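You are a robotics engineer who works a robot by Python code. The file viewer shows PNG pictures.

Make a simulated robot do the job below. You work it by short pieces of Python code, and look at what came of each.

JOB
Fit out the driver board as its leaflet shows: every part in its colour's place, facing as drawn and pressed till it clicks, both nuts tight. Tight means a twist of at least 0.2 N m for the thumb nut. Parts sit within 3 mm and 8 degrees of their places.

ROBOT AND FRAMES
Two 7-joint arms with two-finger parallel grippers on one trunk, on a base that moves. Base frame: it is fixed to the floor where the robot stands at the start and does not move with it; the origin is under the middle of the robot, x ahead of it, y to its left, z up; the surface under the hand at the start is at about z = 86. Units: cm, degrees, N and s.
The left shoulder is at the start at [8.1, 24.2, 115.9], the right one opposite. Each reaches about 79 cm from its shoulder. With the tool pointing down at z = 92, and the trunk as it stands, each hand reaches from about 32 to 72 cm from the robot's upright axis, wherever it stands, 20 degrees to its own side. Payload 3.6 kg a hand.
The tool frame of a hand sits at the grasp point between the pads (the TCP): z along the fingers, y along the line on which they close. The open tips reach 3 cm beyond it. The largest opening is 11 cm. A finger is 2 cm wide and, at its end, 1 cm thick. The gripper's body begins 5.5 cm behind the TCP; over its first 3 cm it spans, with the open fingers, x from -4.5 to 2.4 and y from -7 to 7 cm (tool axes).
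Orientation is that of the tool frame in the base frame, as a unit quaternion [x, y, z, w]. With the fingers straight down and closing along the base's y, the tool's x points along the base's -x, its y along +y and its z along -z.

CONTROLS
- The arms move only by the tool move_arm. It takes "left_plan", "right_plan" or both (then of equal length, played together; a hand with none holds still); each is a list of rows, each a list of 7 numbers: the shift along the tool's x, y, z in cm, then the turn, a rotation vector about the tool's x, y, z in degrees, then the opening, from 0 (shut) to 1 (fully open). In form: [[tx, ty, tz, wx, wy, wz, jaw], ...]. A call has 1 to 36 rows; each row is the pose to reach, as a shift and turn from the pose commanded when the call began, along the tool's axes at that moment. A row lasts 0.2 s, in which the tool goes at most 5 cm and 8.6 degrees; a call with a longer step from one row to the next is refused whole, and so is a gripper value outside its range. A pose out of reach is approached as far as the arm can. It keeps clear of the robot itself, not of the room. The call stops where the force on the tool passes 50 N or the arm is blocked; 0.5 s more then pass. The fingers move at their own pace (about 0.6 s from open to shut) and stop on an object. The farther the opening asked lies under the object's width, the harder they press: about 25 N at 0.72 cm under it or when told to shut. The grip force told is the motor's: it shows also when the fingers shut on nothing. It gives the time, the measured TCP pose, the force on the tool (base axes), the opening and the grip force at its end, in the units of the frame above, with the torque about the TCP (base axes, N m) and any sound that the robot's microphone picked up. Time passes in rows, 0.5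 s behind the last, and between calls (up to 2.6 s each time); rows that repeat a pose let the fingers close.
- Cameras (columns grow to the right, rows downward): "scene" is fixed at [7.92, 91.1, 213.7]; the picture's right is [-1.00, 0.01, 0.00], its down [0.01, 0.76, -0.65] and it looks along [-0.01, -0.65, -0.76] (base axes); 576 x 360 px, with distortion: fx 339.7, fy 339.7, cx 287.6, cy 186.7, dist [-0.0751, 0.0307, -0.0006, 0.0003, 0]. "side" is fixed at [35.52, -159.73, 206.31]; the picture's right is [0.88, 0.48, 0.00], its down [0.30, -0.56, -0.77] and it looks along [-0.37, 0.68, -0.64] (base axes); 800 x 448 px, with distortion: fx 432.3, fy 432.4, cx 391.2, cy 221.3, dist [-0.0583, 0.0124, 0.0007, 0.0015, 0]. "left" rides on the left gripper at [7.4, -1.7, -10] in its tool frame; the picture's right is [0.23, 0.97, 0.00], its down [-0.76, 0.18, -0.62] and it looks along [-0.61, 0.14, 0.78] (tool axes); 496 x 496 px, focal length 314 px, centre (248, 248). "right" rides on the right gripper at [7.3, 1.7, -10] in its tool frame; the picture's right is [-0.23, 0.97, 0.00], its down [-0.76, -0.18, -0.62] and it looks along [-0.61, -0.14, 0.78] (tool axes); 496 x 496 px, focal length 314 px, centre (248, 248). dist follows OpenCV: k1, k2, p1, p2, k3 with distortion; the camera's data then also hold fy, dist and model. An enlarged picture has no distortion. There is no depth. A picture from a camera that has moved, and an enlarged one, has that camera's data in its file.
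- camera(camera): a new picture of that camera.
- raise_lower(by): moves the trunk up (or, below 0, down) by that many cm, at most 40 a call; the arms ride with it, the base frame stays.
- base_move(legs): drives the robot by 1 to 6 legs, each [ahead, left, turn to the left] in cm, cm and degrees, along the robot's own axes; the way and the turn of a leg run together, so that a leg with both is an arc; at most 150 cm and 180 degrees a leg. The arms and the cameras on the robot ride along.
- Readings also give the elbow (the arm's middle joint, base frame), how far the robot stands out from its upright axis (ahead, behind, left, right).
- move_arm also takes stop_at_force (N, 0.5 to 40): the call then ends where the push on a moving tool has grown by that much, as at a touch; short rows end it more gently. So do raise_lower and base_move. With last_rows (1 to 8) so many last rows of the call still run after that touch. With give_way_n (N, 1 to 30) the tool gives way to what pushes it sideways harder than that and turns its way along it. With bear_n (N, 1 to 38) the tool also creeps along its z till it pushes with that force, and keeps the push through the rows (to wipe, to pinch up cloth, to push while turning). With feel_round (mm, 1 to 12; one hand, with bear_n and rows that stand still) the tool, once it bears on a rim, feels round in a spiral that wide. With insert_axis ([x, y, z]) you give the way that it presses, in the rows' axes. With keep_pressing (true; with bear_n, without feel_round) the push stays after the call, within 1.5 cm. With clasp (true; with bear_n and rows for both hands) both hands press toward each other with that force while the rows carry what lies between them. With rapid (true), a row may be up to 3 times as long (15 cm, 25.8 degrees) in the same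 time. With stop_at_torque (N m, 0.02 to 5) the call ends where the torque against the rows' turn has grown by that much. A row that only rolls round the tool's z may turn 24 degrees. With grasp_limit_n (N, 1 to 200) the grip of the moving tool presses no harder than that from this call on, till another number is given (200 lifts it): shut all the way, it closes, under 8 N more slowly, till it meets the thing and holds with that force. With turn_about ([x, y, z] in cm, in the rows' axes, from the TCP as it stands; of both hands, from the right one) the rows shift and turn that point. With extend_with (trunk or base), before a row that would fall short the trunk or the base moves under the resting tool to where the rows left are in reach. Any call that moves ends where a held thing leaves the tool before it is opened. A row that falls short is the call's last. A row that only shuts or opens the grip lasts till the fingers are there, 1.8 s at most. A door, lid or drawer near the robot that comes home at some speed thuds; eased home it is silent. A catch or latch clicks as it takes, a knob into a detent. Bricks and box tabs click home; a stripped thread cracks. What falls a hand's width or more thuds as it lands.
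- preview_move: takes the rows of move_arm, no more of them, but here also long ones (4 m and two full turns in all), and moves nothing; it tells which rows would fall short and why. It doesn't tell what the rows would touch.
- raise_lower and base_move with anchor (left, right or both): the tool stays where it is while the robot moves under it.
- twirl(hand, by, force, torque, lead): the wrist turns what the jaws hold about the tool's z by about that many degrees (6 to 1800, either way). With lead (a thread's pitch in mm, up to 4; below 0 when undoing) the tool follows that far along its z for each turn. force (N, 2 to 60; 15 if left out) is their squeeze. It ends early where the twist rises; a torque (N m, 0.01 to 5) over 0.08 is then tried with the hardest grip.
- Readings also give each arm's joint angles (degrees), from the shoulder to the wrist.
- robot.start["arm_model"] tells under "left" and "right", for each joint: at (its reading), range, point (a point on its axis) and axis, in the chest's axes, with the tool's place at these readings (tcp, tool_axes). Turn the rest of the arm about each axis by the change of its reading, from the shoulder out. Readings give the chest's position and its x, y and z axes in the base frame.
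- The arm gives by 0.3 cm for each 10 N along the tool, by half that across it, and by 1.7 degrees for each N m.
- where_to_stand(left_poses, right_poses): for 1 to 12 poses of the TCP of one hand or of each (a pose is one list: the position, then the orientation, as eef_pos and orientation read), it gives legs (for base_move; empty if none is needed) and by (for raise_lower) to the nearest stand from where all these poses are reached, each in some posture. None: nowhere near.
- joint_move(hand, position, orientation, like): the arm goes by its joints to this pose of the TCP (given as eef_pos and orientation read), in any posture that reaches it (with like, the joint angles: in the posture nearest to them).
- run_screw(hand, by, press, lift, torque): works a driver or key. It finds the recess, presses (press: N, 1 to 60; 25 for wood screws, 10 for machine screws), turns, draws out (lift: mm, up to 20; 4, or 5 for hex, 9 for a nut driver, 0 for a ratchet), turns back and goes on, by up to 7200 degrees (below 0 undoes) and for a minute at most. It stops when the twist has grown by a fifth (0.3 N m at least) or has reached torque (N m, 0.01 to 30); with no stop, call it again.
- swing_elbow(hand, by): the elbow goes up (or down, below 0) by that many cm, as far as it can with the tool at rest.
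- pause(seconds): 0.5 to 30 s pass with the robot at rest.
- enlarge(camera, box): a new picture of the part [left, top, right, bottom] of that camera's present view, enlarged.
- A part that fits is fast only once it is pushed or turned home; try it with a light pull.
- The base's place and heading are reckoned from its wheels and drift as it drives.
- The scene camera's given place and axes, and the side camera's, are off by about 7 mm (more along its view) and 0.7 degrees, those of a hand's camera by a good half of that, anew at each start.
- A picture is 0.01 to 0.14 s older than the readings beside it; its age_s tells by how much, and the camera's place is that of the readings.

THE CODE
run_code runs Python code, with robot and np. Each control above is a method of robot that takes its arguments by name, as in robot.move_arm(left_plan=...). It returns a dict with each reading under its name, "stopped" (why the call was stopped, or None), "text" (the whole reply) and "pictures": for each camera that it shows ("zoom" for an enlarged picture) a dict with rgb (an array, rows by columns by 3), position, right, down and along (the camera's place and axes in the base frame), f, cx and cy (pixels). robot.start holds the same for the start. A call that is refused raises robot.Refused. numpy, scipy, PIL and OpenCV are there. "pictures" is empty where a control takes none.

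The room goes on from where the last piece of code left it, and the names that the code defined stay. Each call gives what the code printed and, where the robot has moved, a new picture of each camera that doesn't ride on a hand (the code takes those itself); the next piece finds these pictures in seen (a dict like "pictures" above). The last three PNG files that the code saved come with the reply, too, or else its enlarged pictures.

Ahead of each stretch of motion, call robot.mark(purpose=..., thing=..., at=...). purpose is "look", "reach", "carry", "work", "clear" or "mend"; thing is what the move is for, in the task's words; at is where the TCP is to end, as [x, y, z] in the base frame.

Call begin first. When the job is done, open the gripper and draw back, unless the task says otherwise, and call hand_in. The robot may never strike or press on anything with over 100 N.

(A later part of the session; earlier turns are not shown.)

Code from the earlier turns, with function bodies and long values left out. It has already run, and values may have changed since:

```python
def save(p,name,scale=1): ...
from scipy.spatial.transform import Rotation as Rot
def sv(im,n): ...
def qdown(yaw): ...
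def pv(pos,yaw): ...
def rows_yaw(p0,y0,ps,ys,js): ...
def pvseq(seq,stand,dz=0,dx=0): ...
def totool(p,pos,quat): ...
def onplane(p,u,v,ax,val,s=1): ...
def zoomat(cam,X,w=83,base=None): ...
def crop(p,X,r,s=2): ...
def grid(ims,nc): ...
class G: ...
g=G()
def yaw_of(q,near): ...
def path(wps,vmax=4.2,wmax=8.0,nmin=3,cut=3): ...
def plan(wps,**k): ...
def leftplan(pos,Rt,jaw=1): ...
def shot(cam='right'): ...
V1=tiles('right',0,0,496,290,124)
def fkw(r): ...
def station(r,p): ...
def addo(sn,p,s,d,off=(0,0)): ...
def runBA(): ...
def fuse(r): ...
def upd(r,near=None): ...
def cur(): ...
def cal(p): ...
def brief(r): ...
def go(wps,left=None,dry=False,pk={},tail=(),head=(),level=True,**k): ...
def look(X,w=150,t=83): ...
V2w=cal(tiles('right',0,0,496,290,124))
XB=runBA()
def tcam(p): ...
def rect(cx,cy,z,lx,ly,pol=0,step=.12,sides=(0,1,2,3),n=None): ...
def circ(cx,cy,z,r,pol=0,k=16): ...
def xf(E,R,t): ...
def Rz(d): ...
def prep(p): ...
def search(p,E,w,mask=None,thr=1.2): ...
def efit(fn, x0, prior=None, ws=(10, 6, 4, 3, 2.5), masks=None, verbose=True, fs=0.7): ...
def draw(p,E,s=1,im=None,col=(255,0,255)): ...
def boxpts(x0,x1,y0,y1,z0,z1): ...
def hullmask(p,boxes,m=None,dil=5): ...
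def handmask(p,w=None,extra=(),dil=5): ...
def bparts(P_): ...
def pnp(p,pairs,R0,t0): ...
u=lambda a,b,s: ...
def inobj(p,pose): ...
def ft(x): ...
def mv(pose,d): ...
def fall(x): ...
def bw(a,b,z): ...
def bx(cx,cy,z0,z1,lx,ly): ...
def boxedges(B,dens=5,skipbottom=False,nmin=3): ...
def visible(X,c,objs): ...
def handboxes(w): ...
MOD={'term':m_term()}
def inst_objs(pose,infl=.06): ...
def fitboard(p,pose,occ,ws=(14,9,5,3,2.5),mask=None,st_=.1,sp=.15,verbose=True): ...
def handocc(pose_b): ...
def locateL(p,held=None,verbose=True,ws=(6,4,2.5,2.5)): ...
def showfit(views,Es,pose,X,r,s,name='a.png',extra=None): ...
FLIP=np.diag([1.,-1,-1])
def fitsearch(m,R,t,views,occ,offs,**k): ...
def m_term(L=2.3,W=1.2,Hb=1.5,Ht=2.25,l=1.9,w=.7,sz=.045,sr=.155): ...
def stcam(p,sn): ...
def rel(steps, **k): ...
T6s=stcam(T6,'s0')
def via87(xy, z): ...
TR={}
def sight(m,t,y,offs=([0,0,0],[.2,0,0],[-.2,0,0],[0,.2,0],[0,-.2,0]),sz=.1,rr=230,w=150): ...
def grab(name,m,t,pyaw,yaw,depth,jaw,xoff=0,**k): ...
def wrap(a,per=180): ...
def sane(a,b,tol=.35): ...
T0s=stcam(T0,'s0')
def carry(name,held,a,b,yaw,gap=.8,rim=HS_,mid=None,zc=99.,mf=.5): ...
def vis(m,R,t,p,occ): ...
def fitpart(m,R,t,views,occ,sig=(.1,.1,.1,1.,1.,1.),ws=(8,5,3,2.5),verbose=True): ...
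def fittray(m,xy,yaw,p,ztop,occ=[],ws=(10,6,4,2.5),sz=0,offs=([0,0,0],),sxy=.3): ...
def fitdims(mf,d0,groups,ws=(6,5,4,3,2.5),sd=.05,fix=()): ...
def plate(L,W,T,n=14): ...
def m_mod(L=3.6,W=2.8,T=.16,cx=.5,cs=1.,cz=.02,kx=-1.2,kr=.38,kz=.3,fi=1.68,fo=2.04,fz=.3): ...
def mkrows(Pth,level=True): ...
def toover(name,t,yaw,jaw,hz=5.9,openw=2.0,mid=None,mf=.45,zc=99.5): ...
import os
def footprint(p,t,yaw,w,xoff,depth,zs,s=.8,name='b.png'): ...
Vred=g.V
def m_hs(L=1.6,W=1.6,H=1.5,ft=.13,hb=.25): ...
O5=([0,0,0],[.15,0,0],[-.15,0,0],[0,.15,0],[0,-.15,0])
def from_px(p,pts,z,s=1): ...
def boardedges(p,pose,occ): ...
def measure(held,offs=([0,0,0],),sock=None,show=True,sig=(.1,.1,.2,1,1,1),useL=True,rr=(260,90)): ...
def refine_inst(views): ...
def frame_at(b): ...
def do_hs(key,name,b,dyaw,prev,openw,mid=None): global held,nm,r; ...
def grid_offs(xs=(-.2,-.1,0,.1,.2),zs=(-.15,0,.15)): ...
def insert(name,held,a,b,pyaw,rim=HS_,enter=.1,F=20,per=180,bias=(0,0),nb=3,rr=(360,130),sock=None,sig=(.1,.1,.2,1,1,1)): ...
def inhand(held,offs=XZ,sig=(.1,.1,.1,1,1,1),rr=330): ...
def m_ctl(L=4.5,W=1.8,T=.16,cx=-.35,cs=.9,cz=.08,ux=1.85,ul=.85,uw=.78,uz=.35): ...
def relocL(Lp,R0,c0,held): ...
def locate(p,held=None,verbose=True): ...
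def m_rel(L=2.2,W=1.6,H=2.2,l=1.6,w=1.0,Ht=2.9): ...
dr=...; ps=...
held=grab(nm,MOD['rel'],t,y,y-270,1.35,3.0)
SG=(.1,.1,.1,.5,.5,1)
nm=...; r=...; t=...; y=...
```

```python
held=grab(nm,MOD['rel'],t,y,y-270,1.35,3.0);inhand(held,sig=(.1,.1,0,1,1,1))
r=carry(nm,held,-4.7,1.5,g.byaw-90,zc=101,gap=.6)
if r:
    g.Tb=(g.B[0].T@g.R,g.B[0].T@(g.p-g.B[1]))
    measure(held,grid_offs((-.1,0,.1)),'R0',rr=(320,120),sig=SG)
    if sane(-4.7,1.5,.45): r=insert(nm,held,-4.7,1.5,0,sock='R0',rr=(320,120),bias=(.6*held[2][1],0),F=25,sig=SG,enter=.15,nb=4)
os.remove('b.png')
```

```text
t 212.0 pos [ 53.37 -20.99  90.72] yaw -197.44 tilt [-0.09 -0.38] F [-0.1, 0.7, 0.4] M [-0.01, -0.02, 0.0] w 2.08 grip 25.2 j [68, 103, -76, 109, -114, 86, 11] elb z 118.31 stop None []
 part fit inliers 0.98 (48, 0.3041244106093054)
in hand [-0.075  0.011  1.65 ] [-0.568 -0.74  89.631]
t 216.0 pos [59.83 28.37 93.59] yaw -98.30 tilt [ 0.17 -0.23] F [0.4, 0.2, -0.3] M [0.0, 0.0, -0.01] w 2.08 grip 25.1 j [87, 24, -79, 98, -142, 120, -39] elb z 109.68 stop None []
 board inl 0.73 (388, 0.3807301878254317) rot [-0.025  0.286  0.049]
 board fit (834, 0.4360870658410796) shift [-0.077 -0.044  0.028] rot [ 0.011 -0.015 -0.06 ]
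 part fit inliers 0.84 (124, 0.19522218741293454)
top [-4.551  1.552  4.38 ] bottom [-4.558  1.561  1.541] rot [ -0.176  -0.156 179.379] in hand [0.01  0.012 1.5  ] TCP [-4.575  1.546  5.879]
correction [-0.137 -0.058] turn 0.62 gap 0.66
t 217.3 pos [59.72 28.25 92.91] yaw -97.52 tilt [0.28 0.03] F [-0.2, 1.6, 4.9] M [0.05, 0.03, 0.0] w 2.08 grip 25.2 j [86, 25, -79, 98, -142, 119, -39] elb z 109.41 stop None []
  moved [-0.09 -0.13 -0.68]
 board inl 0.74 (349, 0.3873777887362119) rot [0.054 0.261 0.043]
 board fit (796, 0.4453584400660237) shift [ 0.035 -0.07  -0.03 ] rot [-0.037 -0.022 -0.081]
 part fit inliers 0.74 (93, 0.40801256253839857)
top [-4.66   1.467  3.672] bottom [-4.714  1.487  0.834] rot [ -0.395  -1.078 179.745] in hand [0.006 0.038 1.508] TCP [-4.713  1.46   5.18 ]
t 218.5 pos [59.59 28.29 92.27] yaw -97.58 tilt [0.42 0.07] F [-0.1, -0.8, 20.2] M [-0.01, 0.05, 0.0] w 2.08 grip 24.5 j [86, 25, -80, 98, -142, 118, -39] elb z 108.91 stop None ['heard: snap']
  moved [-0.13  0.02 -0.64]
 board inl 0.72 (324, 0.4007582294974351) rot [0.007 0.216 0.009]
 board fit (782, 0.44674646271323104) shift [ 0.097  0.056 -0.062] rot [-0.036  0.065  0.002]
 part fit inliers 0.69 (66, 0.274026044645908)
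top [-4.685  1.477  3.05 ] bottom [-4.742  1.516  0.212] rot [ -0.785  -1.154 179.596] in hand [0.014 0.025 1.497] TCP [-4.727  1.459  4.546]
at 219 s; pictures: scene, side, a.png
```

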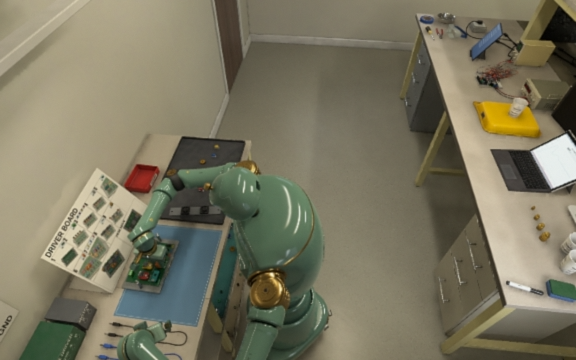

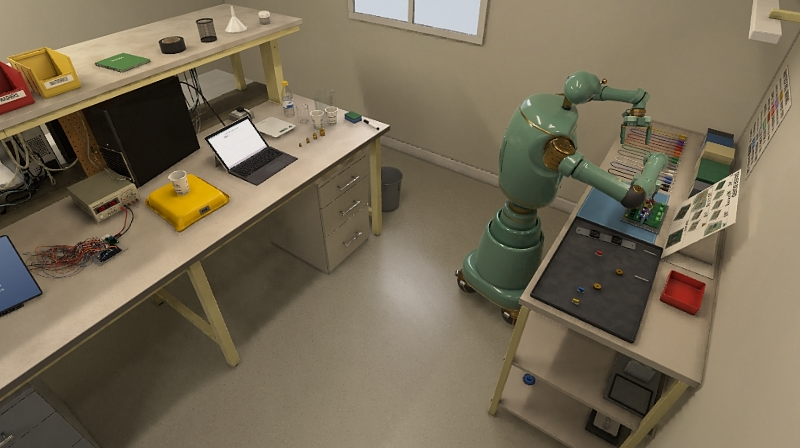

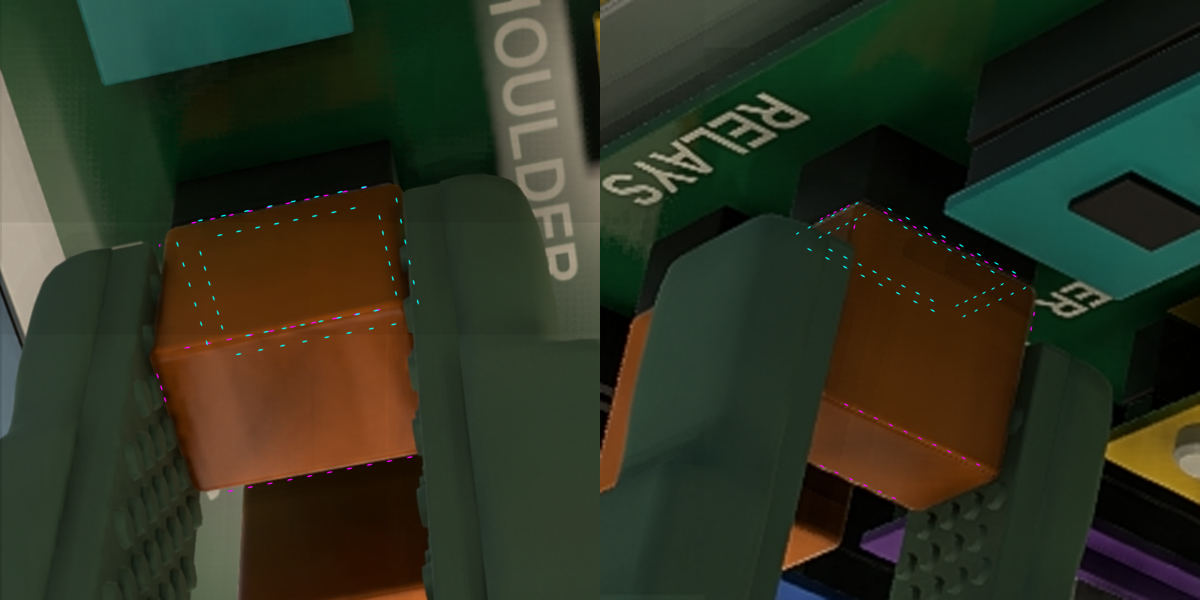

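```python
g.inst.append((MOD['rel'],Rz(0),np.r_[-4.7,1.5,3.05]))
def m_fuse(L=1.9,W=.5,H=1.2,l=1.5,w=.12,Ht=1.85,blade=False):
    bs=[bx(0,0,-H,0,L,W)];E=[boxedges(bs[0],0,nmin=9)];b2=bx(0,0,-Ht,-H+.02,l,w)
    if blade: E.append(boxedges(b2,0,nmin=7))
    return dict(boxes=bs+[b2],E=np.vstack(E),h=Ht)
MOD['fuse']=m_fuse()
c=np.mean([XB[k] for k in('fmm','fmp','fpp','fpm')],0);TR['Fr']=fittray(MOD['fuse'],c[:2],-7,T6s,88.15,ws=(4,3,2.5))[:2]
for k,pts in (('Fb',[(471,547),(480,580),(496,578),(488,545)]),('Fy',[(299,561),(312,596),(327,594),(315,558)])):
    c,y=from_px(T0s,pts,88.15);TR[k]=fittray(MOD['fuse'],c[:2],-7,T6s,88.15,ws=(6,4,3,2.5),offs=O5)[:2]
print([TR[k] for k in('Fr','Fb','Fy')])
tr=TR['Fr']
df,ps=fitdims(m_fuse,np.array([1.9,.5,1.2]),[(Rz(tr[1]),tr[0],[T6s,stcam(V1,'s1'),stcam(V2w,'s2')],[]),(Rz(tr[1]),tr[0]+g.off+[-.05,0,0],[Vred],[]),(Rz(TR['Fb'][1]),TR['Fb'][0],[T6s],[]),(Rz(TR['Fy'][1]),TR['Fy'][0],[T6s],[])],ws=(8,6,4,3,2.5),sd=.1);print(df,[p[1] for p in ps])
ims=[]
for (p,E),rr in zip(g.fd,(80,130,190,190,80,80)):
    c=crop(p,E[:,:3].mean(0),rr);c.pop('_g',None);ims.append(draw(c,E,350/(2*rr)))
sv(grid(ims,3),'b.png')
```

```text
part fit inliers 0.62 (77, 0.23221386953174547)
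 part fit inliers 0.63 (77, 0.4245100805117683)
 part fit inliers 0.56 (75, 0.4541031984517926)
[(array([ 49.499, -12.209,  88.15 ]), np.float64(-5.016792487979809)), (array([ 46.474, -35.441,  88.15 ]), np.float64(-9.213125246621075)), (array([ 45.703, -41.986,  88.15 ]), np.float64(-10.24538524715727))]
edges [76, 74, 74, 75, 78, 79] med px 0.30
[1.874 0.512 1.093] [array([ 49.48 , -12.233,  88.189]), array([ 49.291, -12.39 ,  88.138]), array([ 46.469, -35.42 ,  88.182]), array([ 45.717, -41.961,  88.167])]
at 219 s; pictures: b.png
```

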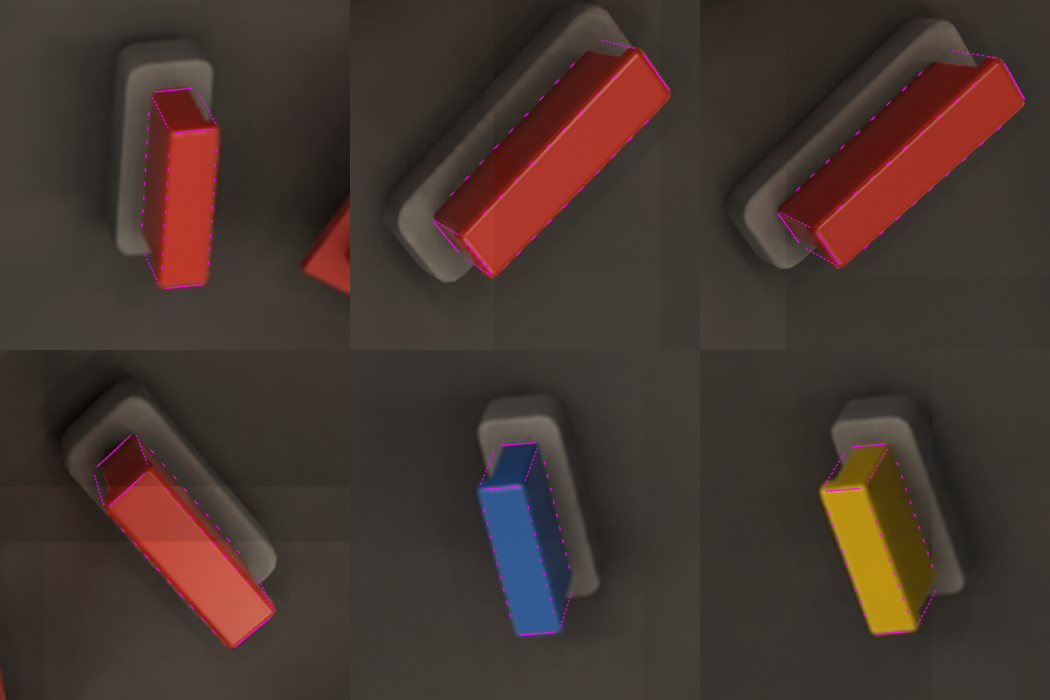

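```python
def m_fuse(L=1.9,W=.52,Hc=.25,Lb=1.78,Wb=.42,H=1.2,l=1.5,w=.12,Ht=1.85,blade=False):
    bs=[bx(0,0,-Hc,0,L,W),bx(0,0,-H,-Hc+.02,Lb,Wb)];E=[boxedges(bs[0],0,nmin=9),boxedges(bs[1],0,nmin=8)];E[1]=E[1][E[1][:,2]<-Hc-.03];b2=bx(0,0,-Ht,-H+.02,l,w)
    if blade: E.append(boxedges(b2,0,nmin=7))
    return dict(boxes=bs+[b2],E=np.vstack(E),h=Ht)
gp=[(Rz(-7.5),ps[0][1],[T6s,stcam(V1,'s1'),stcam(V2w,'s2')],[]),(Rz(-7.5),ps[1][1],[Vred],[]),(ps[2][0],ps[2][1],[T6s],[]),(ps[3][0],ps[3][1],[T6s],[])]
df,ps=fitdims(m_fuse,np.array([1.88,.52,.24,1.76,.42,1.2]),gp,ws=(5,4,3,2.5),sd=.05,fix=(2,));print(df,[(p[1],np.degrees(np.arctan2(p[0][1,0],p[0][0,0]))) for p in ps])
ims=[]
for (p,E),rr in zip(g.fd,(80,130,190,190,80,80)):
    c=crop(p,E[:,:3].mean(0),rr);c.pop('_g',None);ims.append(draw(c,E,300/(2*rr)))
sv(grid(ims[1:4],3),'a.png');MOD['fuse']=m_fuse(*df)
for k,i in(('Fr',0),('Fb',2),('Fy',3)): TR[k]=(np.r_[ps[i][1][:2],88.17],np.degrees(np.arctan2(ps[i][0][1,0],ps[i][0][0,0])))
t,y=TR['Fy'];t=t+g.off+[-.05,.05,0]
r=toover((nm,'yellow fuse'),t,y-180,1.6,openw=2.9,hz=6.0,zc=100.5,mid=(55,-10,100));nm='yellow fuse'
if r: t,y=sight(MOD['fuse'],t,y,rr=200,sz=.03)
```

```text
edges [88, 81, 82, 87, 90, 90] med px 0.30
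[1.882 0.518 0.24  1.76  0.43  1.233] [(array([ 49.478, -12.228,  88.21 ]), np.float64(-6.551060057869576)), (array([ 49.271, -12.393,  88.091]), np.float64(-6.8743273488810175)), (array([ 46.477, -35.416,  88.181]), np.float64(-7.7778058193024435)), (array([ 45.726, -41.976,  88.148]), np.float64(-7.157539411246567))]
t 225.2 pos [ 45.52 -42.4   93.3 ] yaw -187.02 tilt [-0.01 -0.34] F [0.6, -0.7, -0.8] M [-0.02, 0.02, -0.01] w 1.69 grip 0.1 j [84, 111, -89, 73, -108, 93, -48] elb z 117.77 stop None []
 part fit inliers 0.68 (84, 0.3627987120793241)
seen at [ 45.593 -42.043  88.163] yaw -7.43 diff [ 0.067  0.033 -0.047]
at 225 s; pictures: scene, side, a.png, b.png
```

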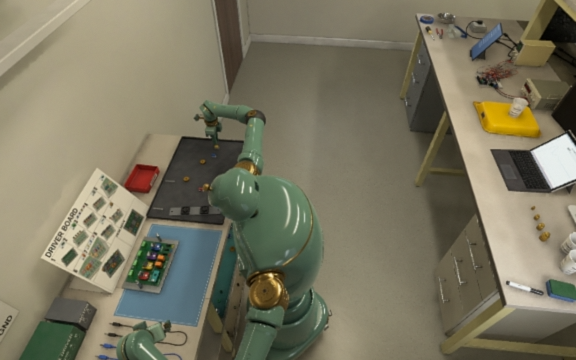

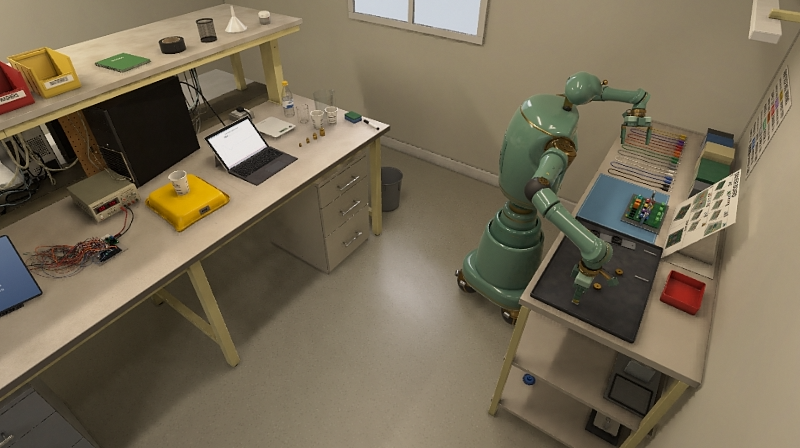

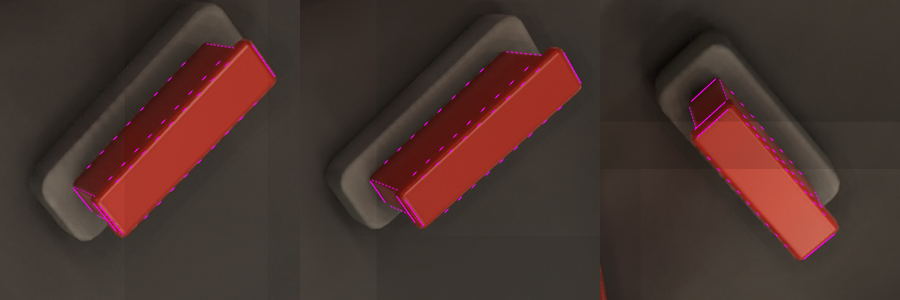

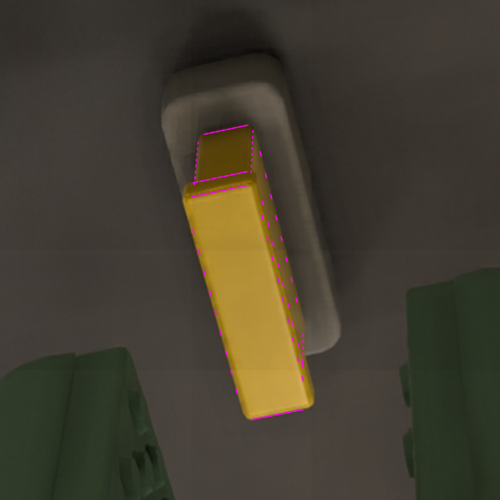

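```python
def grab2(name,m,t,pyaw,yaw,depth,jaw,rr=200):
    z=t[2]+3-depth
    robot.mark(purpose='reach',thing=name,at=[float(t[0]),float(t[1]),float(z)])
    r=go([((*t[:2],max(t[2]+3.5,z+1)),yaw,jaw/11),((*t[:2],z),yaw,jaw/11)],pk=dict(vmax=1.6))
    Rv=Rot.from_quat(qdown(yaw)).as_matrix();h=[m,Rv.T@Rz(pyaw),np.array([0,0,3-depth])]
    inhand(h,[np.array([x,y,z]) for x in(-.1,0,.1) for y in(-.1,0,.1) for z in (0,)],sig=(.1,.1,.05,.2,.2,1),rr=rr)
    e=h[2][1] if abs(h[2][1])<.35 and g.fitinfo[1]<.7 else 0
    rows=([[0,float(e),0,0,0,0,jaw/11]]*2 if abs(e)>.04 else []);rows+=[[0,float(e) if rows else 0,0,0,0,0,0]]
    r=robot.move_arm(right_plan=rows);g.jaw=0;upd(r);brief(r);h[2][1]=0;return h
held=grab2(nm,MOD['fuse'],t,y,y-180,.85,1.4)
Vg=look(g.p-[0,0,2.5],83);save(Vg,'a.png',1)
```

```text
t 226.4 pos [ 45.65 -42.04  90.41] yaw -187.55 tilt [ 0.11 -0.29] F [0.2, 0.4, 0.3] M [0.01, -0.02, -0.01] w 1.39 grip 0.0 j [86, 110, -95, 73, -105, 87, -44] elb z 117.25 stop None []
 part fit inliers 0.89 (91, 0.4360172959352637)
in hand [0.004 0.05  2.291] [-0.342 -0.504  0.521]
t 227.2 pos [ 45.62 -42.03  90.39] yaw -187.53 tilt [ 0.1  -0.28] F [0.1, 0.2, 0.7] M [0.04, -0.03, 0.02] w 0.45 grip 24.9 j [86, 110, -95, 73, -105, 87, -44] elb z 117.25 stop None []
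at 227 s; pictures: scene, side, b.png, a.png
```

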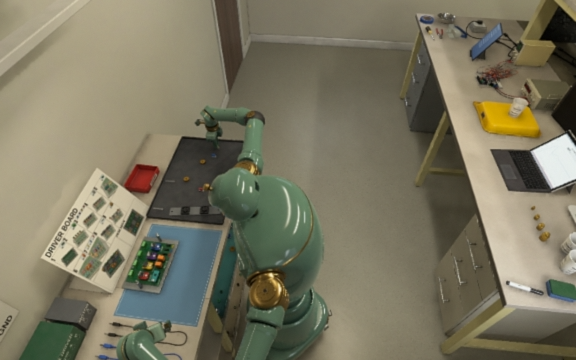

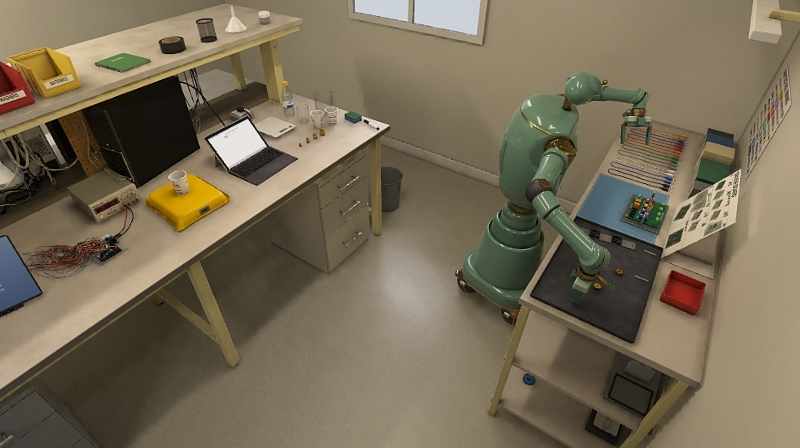

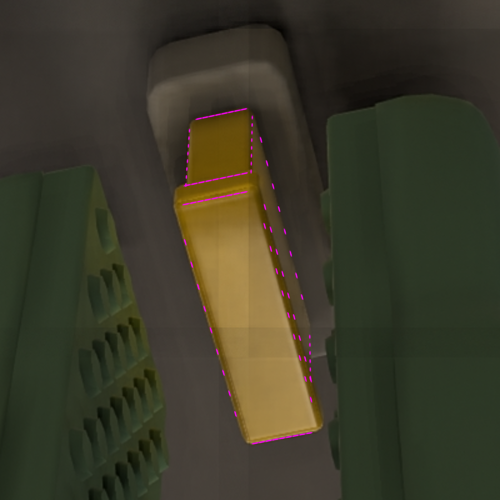

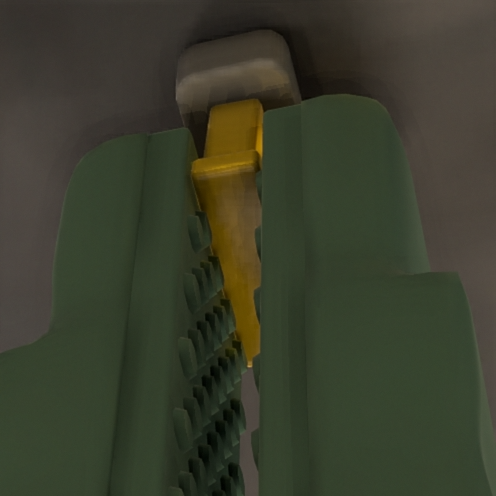

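```python
r=carry(nm,held,-4.7,-8.4,g.byaw-180,zc=100.5,gap=.75,mid=(54,-10,100.5))
if r:
    g.Tb=(g.B[0].T@g.R,g.B[0].T@(g.p-g.B[1]))
    measure(held,grid_offs((-.1,0,.1)),'F2',rr=(200,70),sig=(.1,.1,.1,.5,.5,.5))
```

```text
t 231.6 pos [58.33 18.52 93.43] yaw -188.18 tilt [ 0.03 -0.18] F [-0.8, 0.4, 0.1] M [0.0, 0.01, 0.0] w 0.45 grip 25.2 j [83, 42, -75, 113, -142, 121, 47] elb z 108.8 stop None []
 board inl 0.65 (233, 0.4553881089813144) rot [-0.131  0.039 -0.103]
 board fit (965, 0.4442828884487341) shift [-0.145  0.012  0.089] rot [ 0.088 -0.112  0.149]
 part fit inliers 0.98 (50, 0.1435152816641127)
top [-4.612 -8.43   3.475] bottom [-4.625 -8.444  1.625] rot [-0.446  0.427  0.268] in hand [0.047 0.027 2.175] TCP [-4.661 -8.401  5.651]
at 232 s; pictures: scene, side, a.png
```

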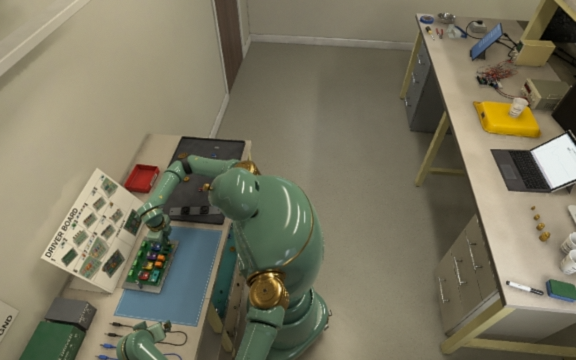

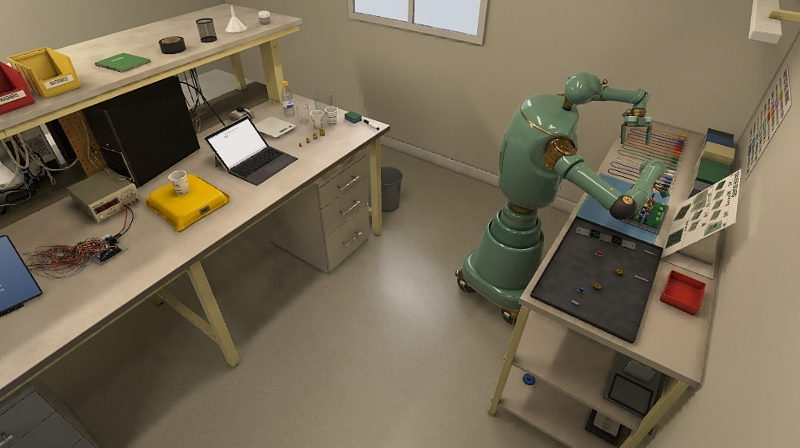

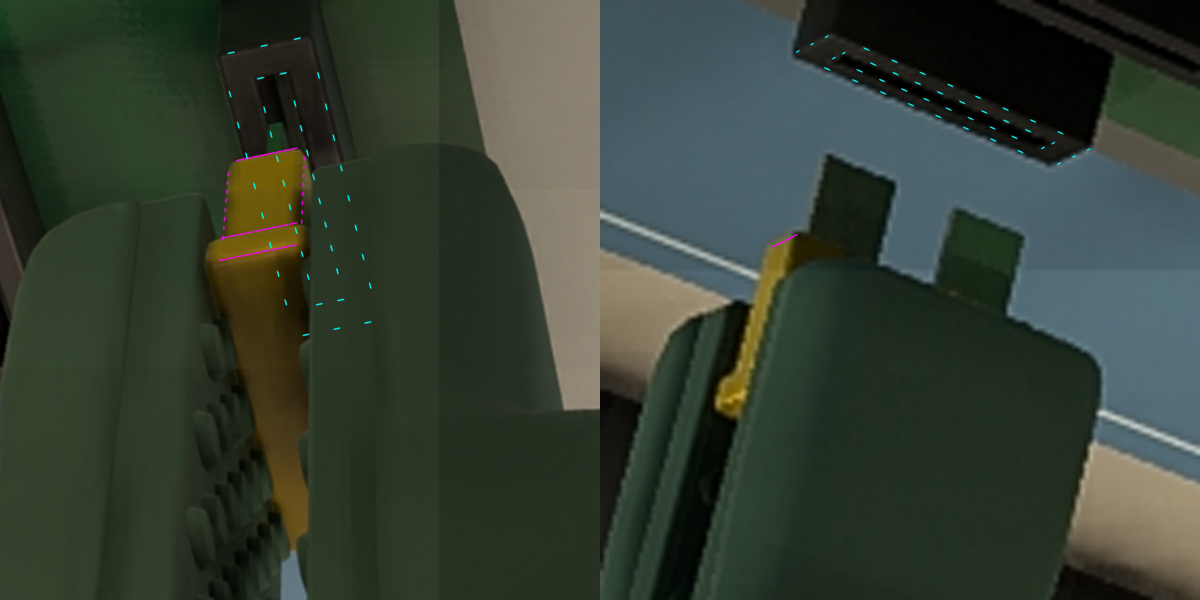

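```python
c=crop(g.views[1],g.pp[1]-[0,0,1.85*.6],70)
bl=[onplane(c,uu,vv,1,-8.42+.03,600/140) for uu,vv in((228,155),(296,182),(355,209),(425,236))];print(np.array(bl),np.mean(bl,0))
def m_fuse2(L=1.882,W=.518,Hc=.24,Lb=1.76,Wb=.43,H=1.233,bo=.5,bw_=.5,Ht=1.9,w=.08):
    m=m_fuse(L,W,Hc,Lb,Wb,H);bs=[bx(s*bo,0,-Ht,-H+.02,bw_,w) for s in(1,-1)]
    m['boxes']=m['boxes'][:2]+bs;m['E']=np.vstack([m['E']]+[boxedges(b,0,nmin=5) for b in bs]);m['h']=Ht;return m
Ht=g.pp[1][2]-np.mean(bl,0)[2];bo=(bl[2][0]+bl[3][0]-bl[0][0]-bl[1][0])/4;bw_=(bl[1][0]-bl[0][0]+bl[3][0]-bl[2][0])/2;print(Ht,bo,bw_)
MOD['fuse']=m_fuse2(*df,bo,bw_-.04,Ht);held[0]=MOD['fuse']
SF=(.1,.05,.1,.5,.5,.5)
measure(held,grid_offs((-.05,0,.05),(-.05,0,.05)),'F2',rr=(200,70),sig=SF)
```

```text
[[-5.384 -8.39   1.582]
 [-4.884 -8.39   1.572]
 [-4.44  -8.39   1.586]
 [-3.915 -8.39   1.569]] [-4.656 -8.39   1.577]
1.8979264329652552 0.4786212034735291 0.5124234386715454
 board inl 0.64 (236, 0.44892857189299135) rot [-0.134  0.045 -0.105]
 board fit (965, 0.4419683817607174) shift [-0.001  0.002  0.001] rot [ 0.002  0.002 -0.002]
 part fit inliers 0.81 (101, 0.1850622006805184)
top [-4.619 -8.433  3.463] bottom [-4.635 -8.439  1.566] rot [-0.172  0.499  0.175] in hand [0.04  0.031 2.187] TCP [-4.661 -8.401  5.651]
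at 232 s; pictures: a.png
```

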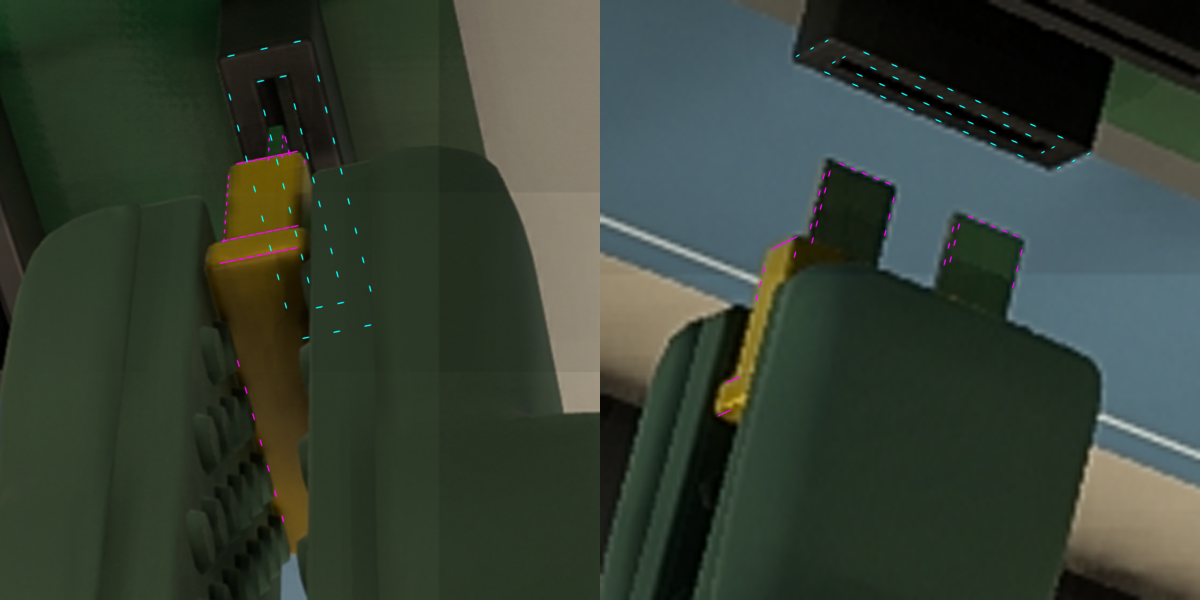

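```python
r=insert(nm,held,-4.7,-8.4,0,sock='F2',rr=(200,70),F=20,sig=SF,enter=.15,bias=(0,-.01),nb=4)
```

```text
correction [-0.07   0.027] turn -0.18 gap 0.69
t 232.8 pos [58.33 18.54 92.72] yaw -188.13 tilt [ 0.05 -0.14] F [-1.2, -0.3, 1.6] M [-0.02, -0.02, -0.02] w 0.44 grip 25.3 j [82, 42, -75, 113, -142, 120, 47] elb z 108.44 stop None []
  moved [-0.    0.01 -0.71]
 board inl 0.67 (219, 0.43192902816591006) rot [-0.128  0.046 -0.102]
 board fit (937, 0.43680776183059766) shift [ 0.025 -0.008 -0.016] rot [ 0.001 -0.02   0.003]
 part fit inliers 0.82 (99, 0.16383099807824297)
top [-4.66  -8.419  2.808] bottom [-4.674 -8.432  0.91 ] rot [-0.4    0.425  0.516] in hand [0.04  0.029 2.186] TCP [-4.704 -8.39   4.994]
t 233.9 pos [58.21 18.56 92.02] yaw -188.10 tilt [ 0.16 -0.06] F [-0.7, -2.2, 14.2] M [-0.05, 0.04, 0.0] w 0.44 grip 24.5 j [81, 42, -76, 113, -143, 120, 48] elb z 108.06 stop None ['heard: snap']
  moved [-0.12  0.   -0.71]
 board inl 0.65 (220, 0.4831180804969839) rot [-0.032  0.049 -0.056]
 board fit (927, 0.4649991303164513) shift [ 0.065  0.03  -0.018] rot [0.003 0.04  0.012]
 part fit inliers 0.96 (59, 0.13345433227578798)
top [-4.702 -8.399  2.111] bottom [-4.693 -8.417  0.213] rot [-0.537 -0.277  0.502] in hand [0.021 0.015 2.206] TCP [-4.731 -8.384  4.317]
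at 234 s; pictures: scene, side, a.png
```

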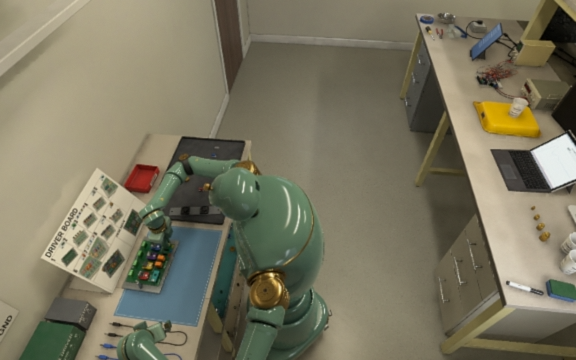

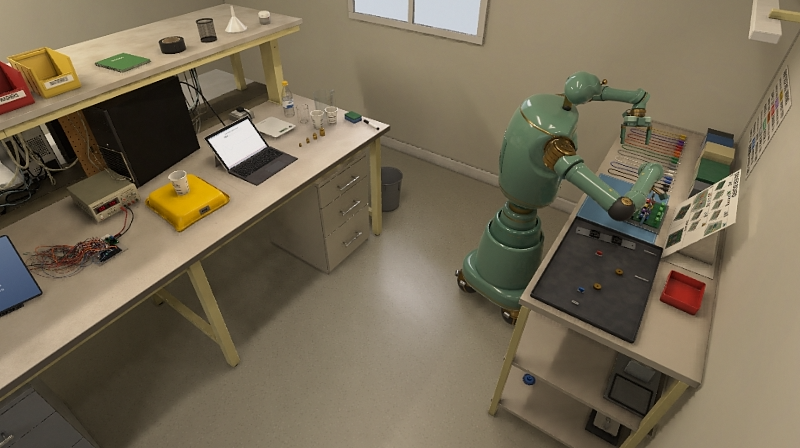

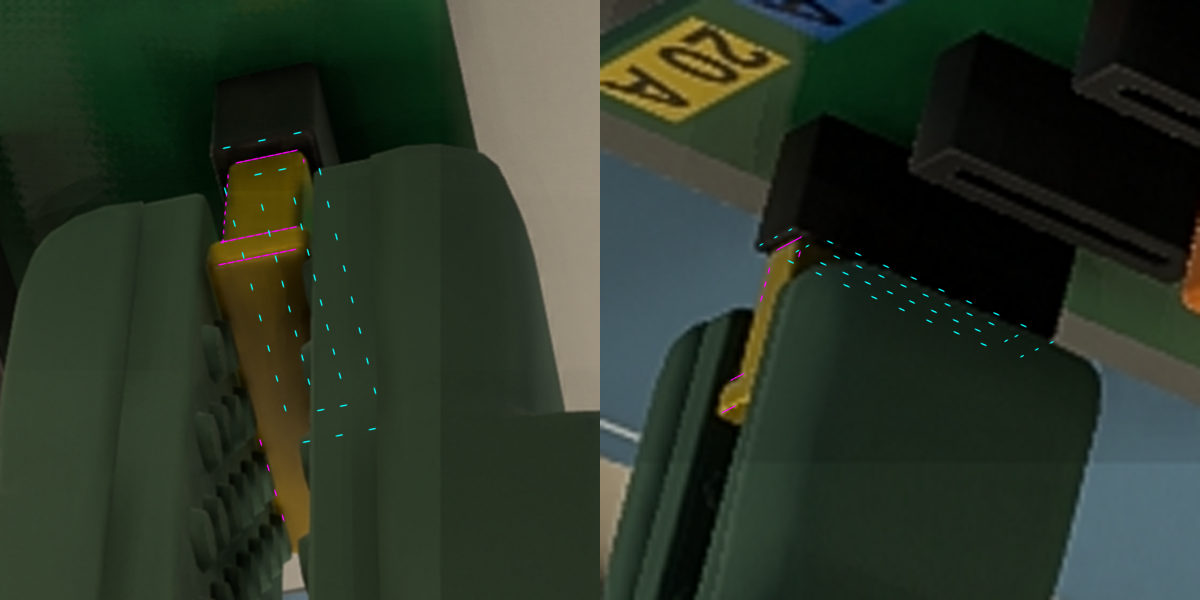

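```python
g.inst.append((MOD['fuse'],Rz(0),np.r_[-4.7,-8.4,2.11]))
def do_fuse(key,name,b,sock,openw,mid=None):
    global held,nm,r
    t,y=TR[key];t=t+g.off+[0,.05,-.03]
    r=toover((nm,name),t,y-180,1.6,openw=openw,hz=6.0,zc=100.5,mid=mid);nm=name
    if not r: return
    t2,y=sight(m_fuse(*df),t,y,rr=200,sz=.03)
    if g.fitinfo[1]>.7 or np.linalg.norm(t2-t)>.35: print('CHECK');g.ty=(t2,y);return
    held=grab2(nm,m_fuse(*df),t2,y,y-180,.87,1.4);held[0]=MOD['fuse']
    if not .35<g.r['right_width']<.55: print('CHECK');return
    r=carry(nm,held,-4.7,b,g.byaw-180,zc=100.5,gap=.7,mid=mid)
    if not r: return
    g.Tb=(g.B[0].T@g.R,g.B[0].T@(g.p-g.B[1]))
    measure(held,grid_offs((-.1,0,.1)),sock,rr=(200,70),sig=SF)
    if not sane(-4.7,b,.4): print('CHECK');return
    r=insert(nm,held,-4.7,b,0,sock=sock,rr=(200,70),F=20,sig=SF,enter=.15,bias=(0,-.01),nb=4)
    if r and 'snap' in r['text']: g.inst.append((MOD['fuse'],Rz(0),np.r_[-4.7,b,2.11]));os.remove('b.png')
do_fuse('Fb','blue fuse',-6.3,'F1',1.0,mid=(54,-10,100.5))
```

```text
t 239.2 pos [ 45.99 -35.51  93.78] yaw -187.96 tilt [ 0.2  -0.18] F [-0.6, -0.1, -0.1] M [0.01, -0.02, 0.03] w 1.52 grip 0.1 j [85, 116, -88, 92, -112, 93, -32] elb z 118.17 stop None []
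 part fit inliers 0.55 (78, 0.43920523653506616)
seen at [ 46.253 -35.511  88.063] yaw -8.43 diff [-0.074  0.005 -0.117]
t 240.7 pos [ 46.32 -35.51  90.24] yaw -188.41 tilt [-0.1  -0.18] F [-0.7, 0.2, 0.7] M [0.05, 0.01, 0.0] w 1.43 grip 0.0 j [86, 114, -95, 90, -110, 86, -29] elb z 117.52 stop None []
 part fit inliers 0.77 (92, 0.36294156669120514)
in hand [0.005 0.014 2.083] [-0.204 -0.475  1.461]
t 241.3 pos [ 46.35 -35.52  90.23] yaw -188.40 tilt [-0.11 -0.18] F [-0.6, 0.0, 0.3] M [0.01, -0.01, -0.02] w 0.46 grip 25.1 j [86, 114, -95, 90, -110, 86, -29] elb z 117.52 stop None []
t 245.5 pos [58.57 20.63 93.02] yaw -188.04 tilt [ 0.12 -0.31] F [0.2, -0.3, 0.5] M [0.0, 0.02, 0.01] w 0.46 grip 25.1 j [84, 38, -76, 111, -142, 121, 48] elb z 108.98 stop None []
 board inl 0.59 (312, 0.5870786760362412) rot [-0.07   0.273 -0.097]
 board fit (946, 0.4848029832178725) shift [-0.087 -0.019  0.03 ] rot [ 0.002 -0.02  -0.006]
 part fit inliers 0.76 (68, 0.29542316411584935)
top [-4.636 -6.289  3.347] bottom [-4.631 -6.321  1.449] rot [-0.978 -0.113  1.525] in hand [0.066 0.012 1.988] TCP [-4.716 -6.27   5.334]
correction [-0.067  0.002] turn -1.52 gap 0.57
t 246.9 pos [58.4  20.67 92.48] yaw -189.56 tilt [ 0.07 -0.4 ] F [-1.2, -1.2, 2.5] M [-0.05, 0.01, 0.0] w 0.46 grip 24.3 j [83, 38, -76, 111, -143, 121, 50] elb z 108.53 stop None []
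  moved [-0.17  0.02 -0.54]
 board inl 0.59 (295, 0.7053291094485334) rot [-0.183 -0.022 -0.243]
 board fit (913, 0.4672342900264917) shift [ 0.013  0.003 -0.005] rot [ 0.028 -0.017  0.011]
 part fit inliers 0.85 (84, 0.30240481062133406)
top [-4.827 -6.307  2.801] bottom [-4.828 -6.312  0.903] rot [-0.143  0.023 -1.183] in hand [0.038 0.019 2.041] TCP [-4.867 -6.28   4.842]
NOT ENTERED
at 247 s; pictures: scene, side, b.png, a.png
```

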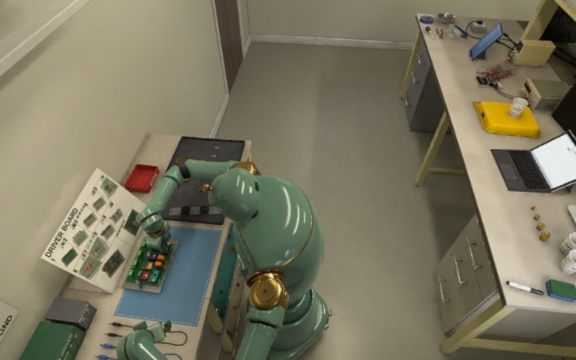

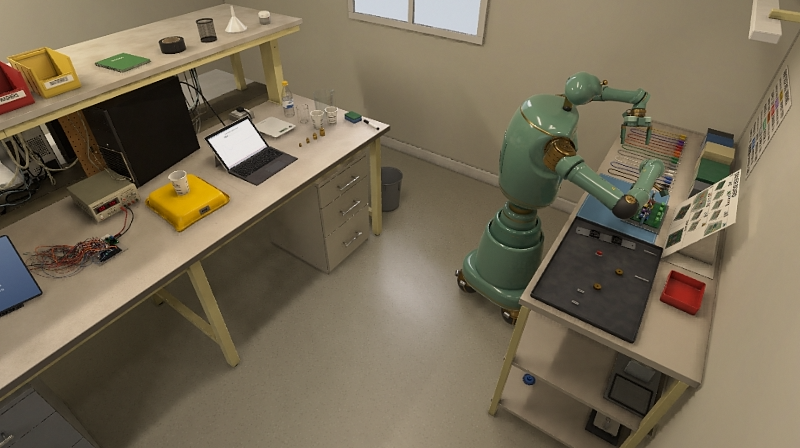

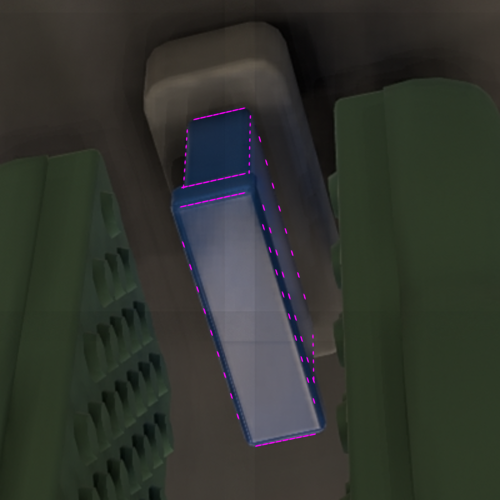

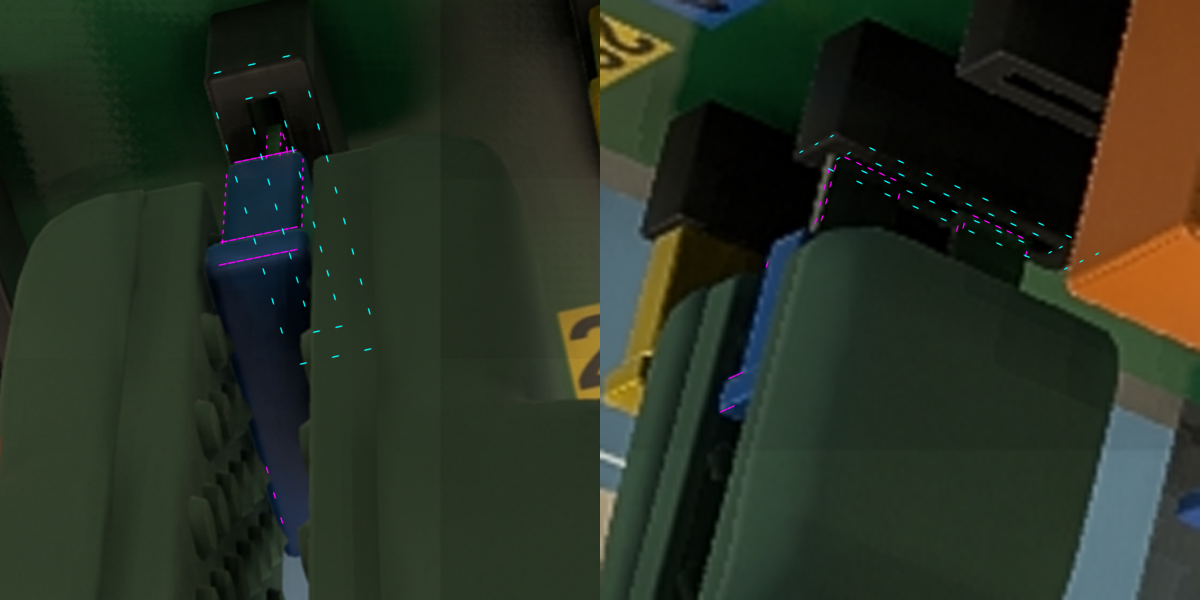

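```python
robot.mark(purpose='mend',thing=nm,at=list(map(float,g.p+[.12,0,-.1])))
c=(.125,.005);r=rel([(0,0,.2,0,0),(*c,.2,1.5,0),(*c,.12,1.5,0),(*c,-.02,1.5,0),(*c,-.1,1.5,0)],stop_at_force=6)
held[1]=FLIP.copy();SF=(.1,.05,.1,.3,.5,0)
measure(held,grid_offs((0,),(-.05,0,.05)),'F1',rr=(200,70),sig=SF)
```

```text
t 248.2 pos [58.62 20.61 92.45] yaw -187.95 tilt [0.01 0.01] F [-0.8, -1.2, 4.1] M [-0.03, 0.06, 0.0] w 0.46 grip 24.6 j [83, 39, -76, 111, -142, 120, 48] elb z 108.58 stop None []
  moved [ 0.23 -0.03 -0.03]
 board inl 0.60 (303, 0.6844520045871526) rot [-0.18   0.28  -0.155]
 board fit (935, 0.48275583000987454) shift [ 0.009  0.004 -0.009] rot [-0.026  0.011 -0.028]
 part fit inliers 0.98 (81, 0.19605145178810912)
top [-4.642 -6.328  2.69 ] bottom [-4.64  -6.305  0.793] rot [ 0.675 -0.071  0.158] in hand [0.046 0.029 2.025] TCP [-4.698 -6.307  4.716]
at 248 s; pictures: scene, side, a.png
```

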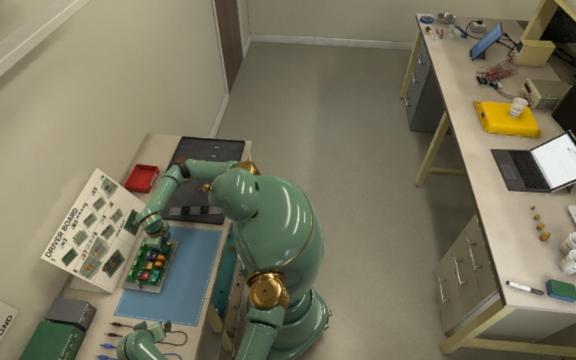

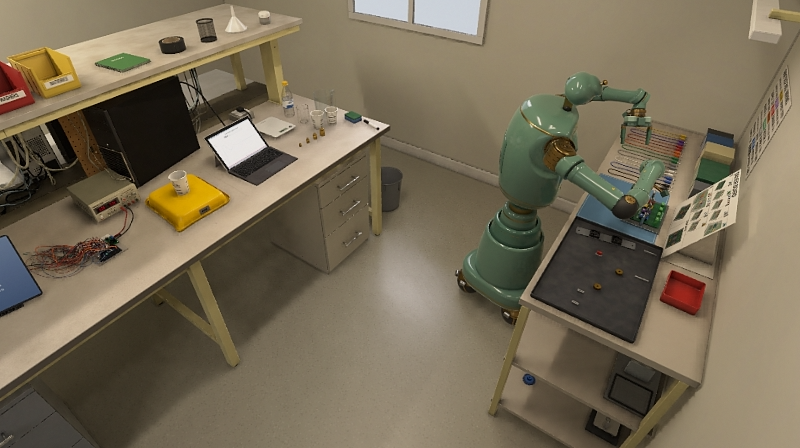

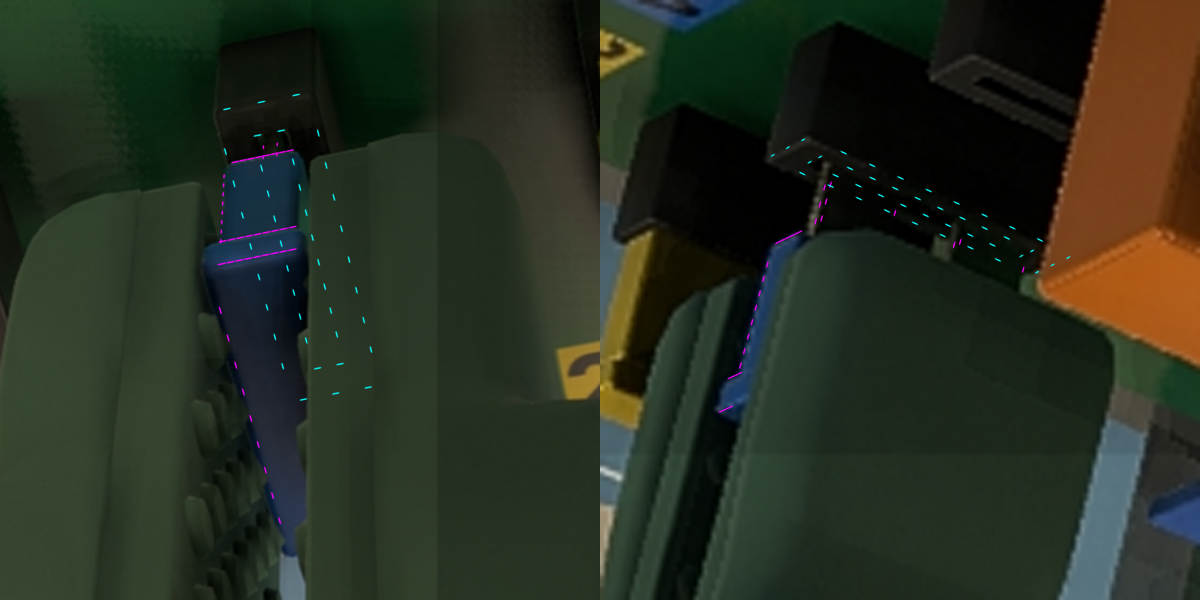

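```python
robot.mark(purpose='work',thing=nm,at=list(map(float,g.p+[0,0,-.6])))
r=rel([(-.03,0,0,0,0)]*4,bear_n=20);measure(held,[[0,0,0]],'F1',rr=(200,70),sig=SF)
```

```text
t 249.2 pos [58.57 20.68 91.84] yaw -188.12 tilt [0.27 0.11] F [-0.8, -2.1, 15.0] M [-0.13, -0.03, 0.04] w 0.46 grip 24.6 j [82, 39, -76, 110, -143, 120, 49] elb z 107.97 stop None ['heard: snap']
  moved [-0.06  0.06 -0.61]
 board inl 0.56 (289, 0.7226448593805753) rot [-0.122 -0.055 -0.264]
 board fit (915, 0.4795485808833231) shift [ 0.066  0.011 -0.026] rot [ 0.015 -0.006  0.021]
 part fit inliers 0.80 (65, 0.3293716852693376)
top [-4.676 -6.329  2.124] bottom [-4.636 -6.302  0.226] rot [ 0.82  -1.189  0.103] in hand [0.028 0.029 2.021] TCP [-4.71  -6.309  4.145]
at 249 s; pictures: scene, side, a.png
```

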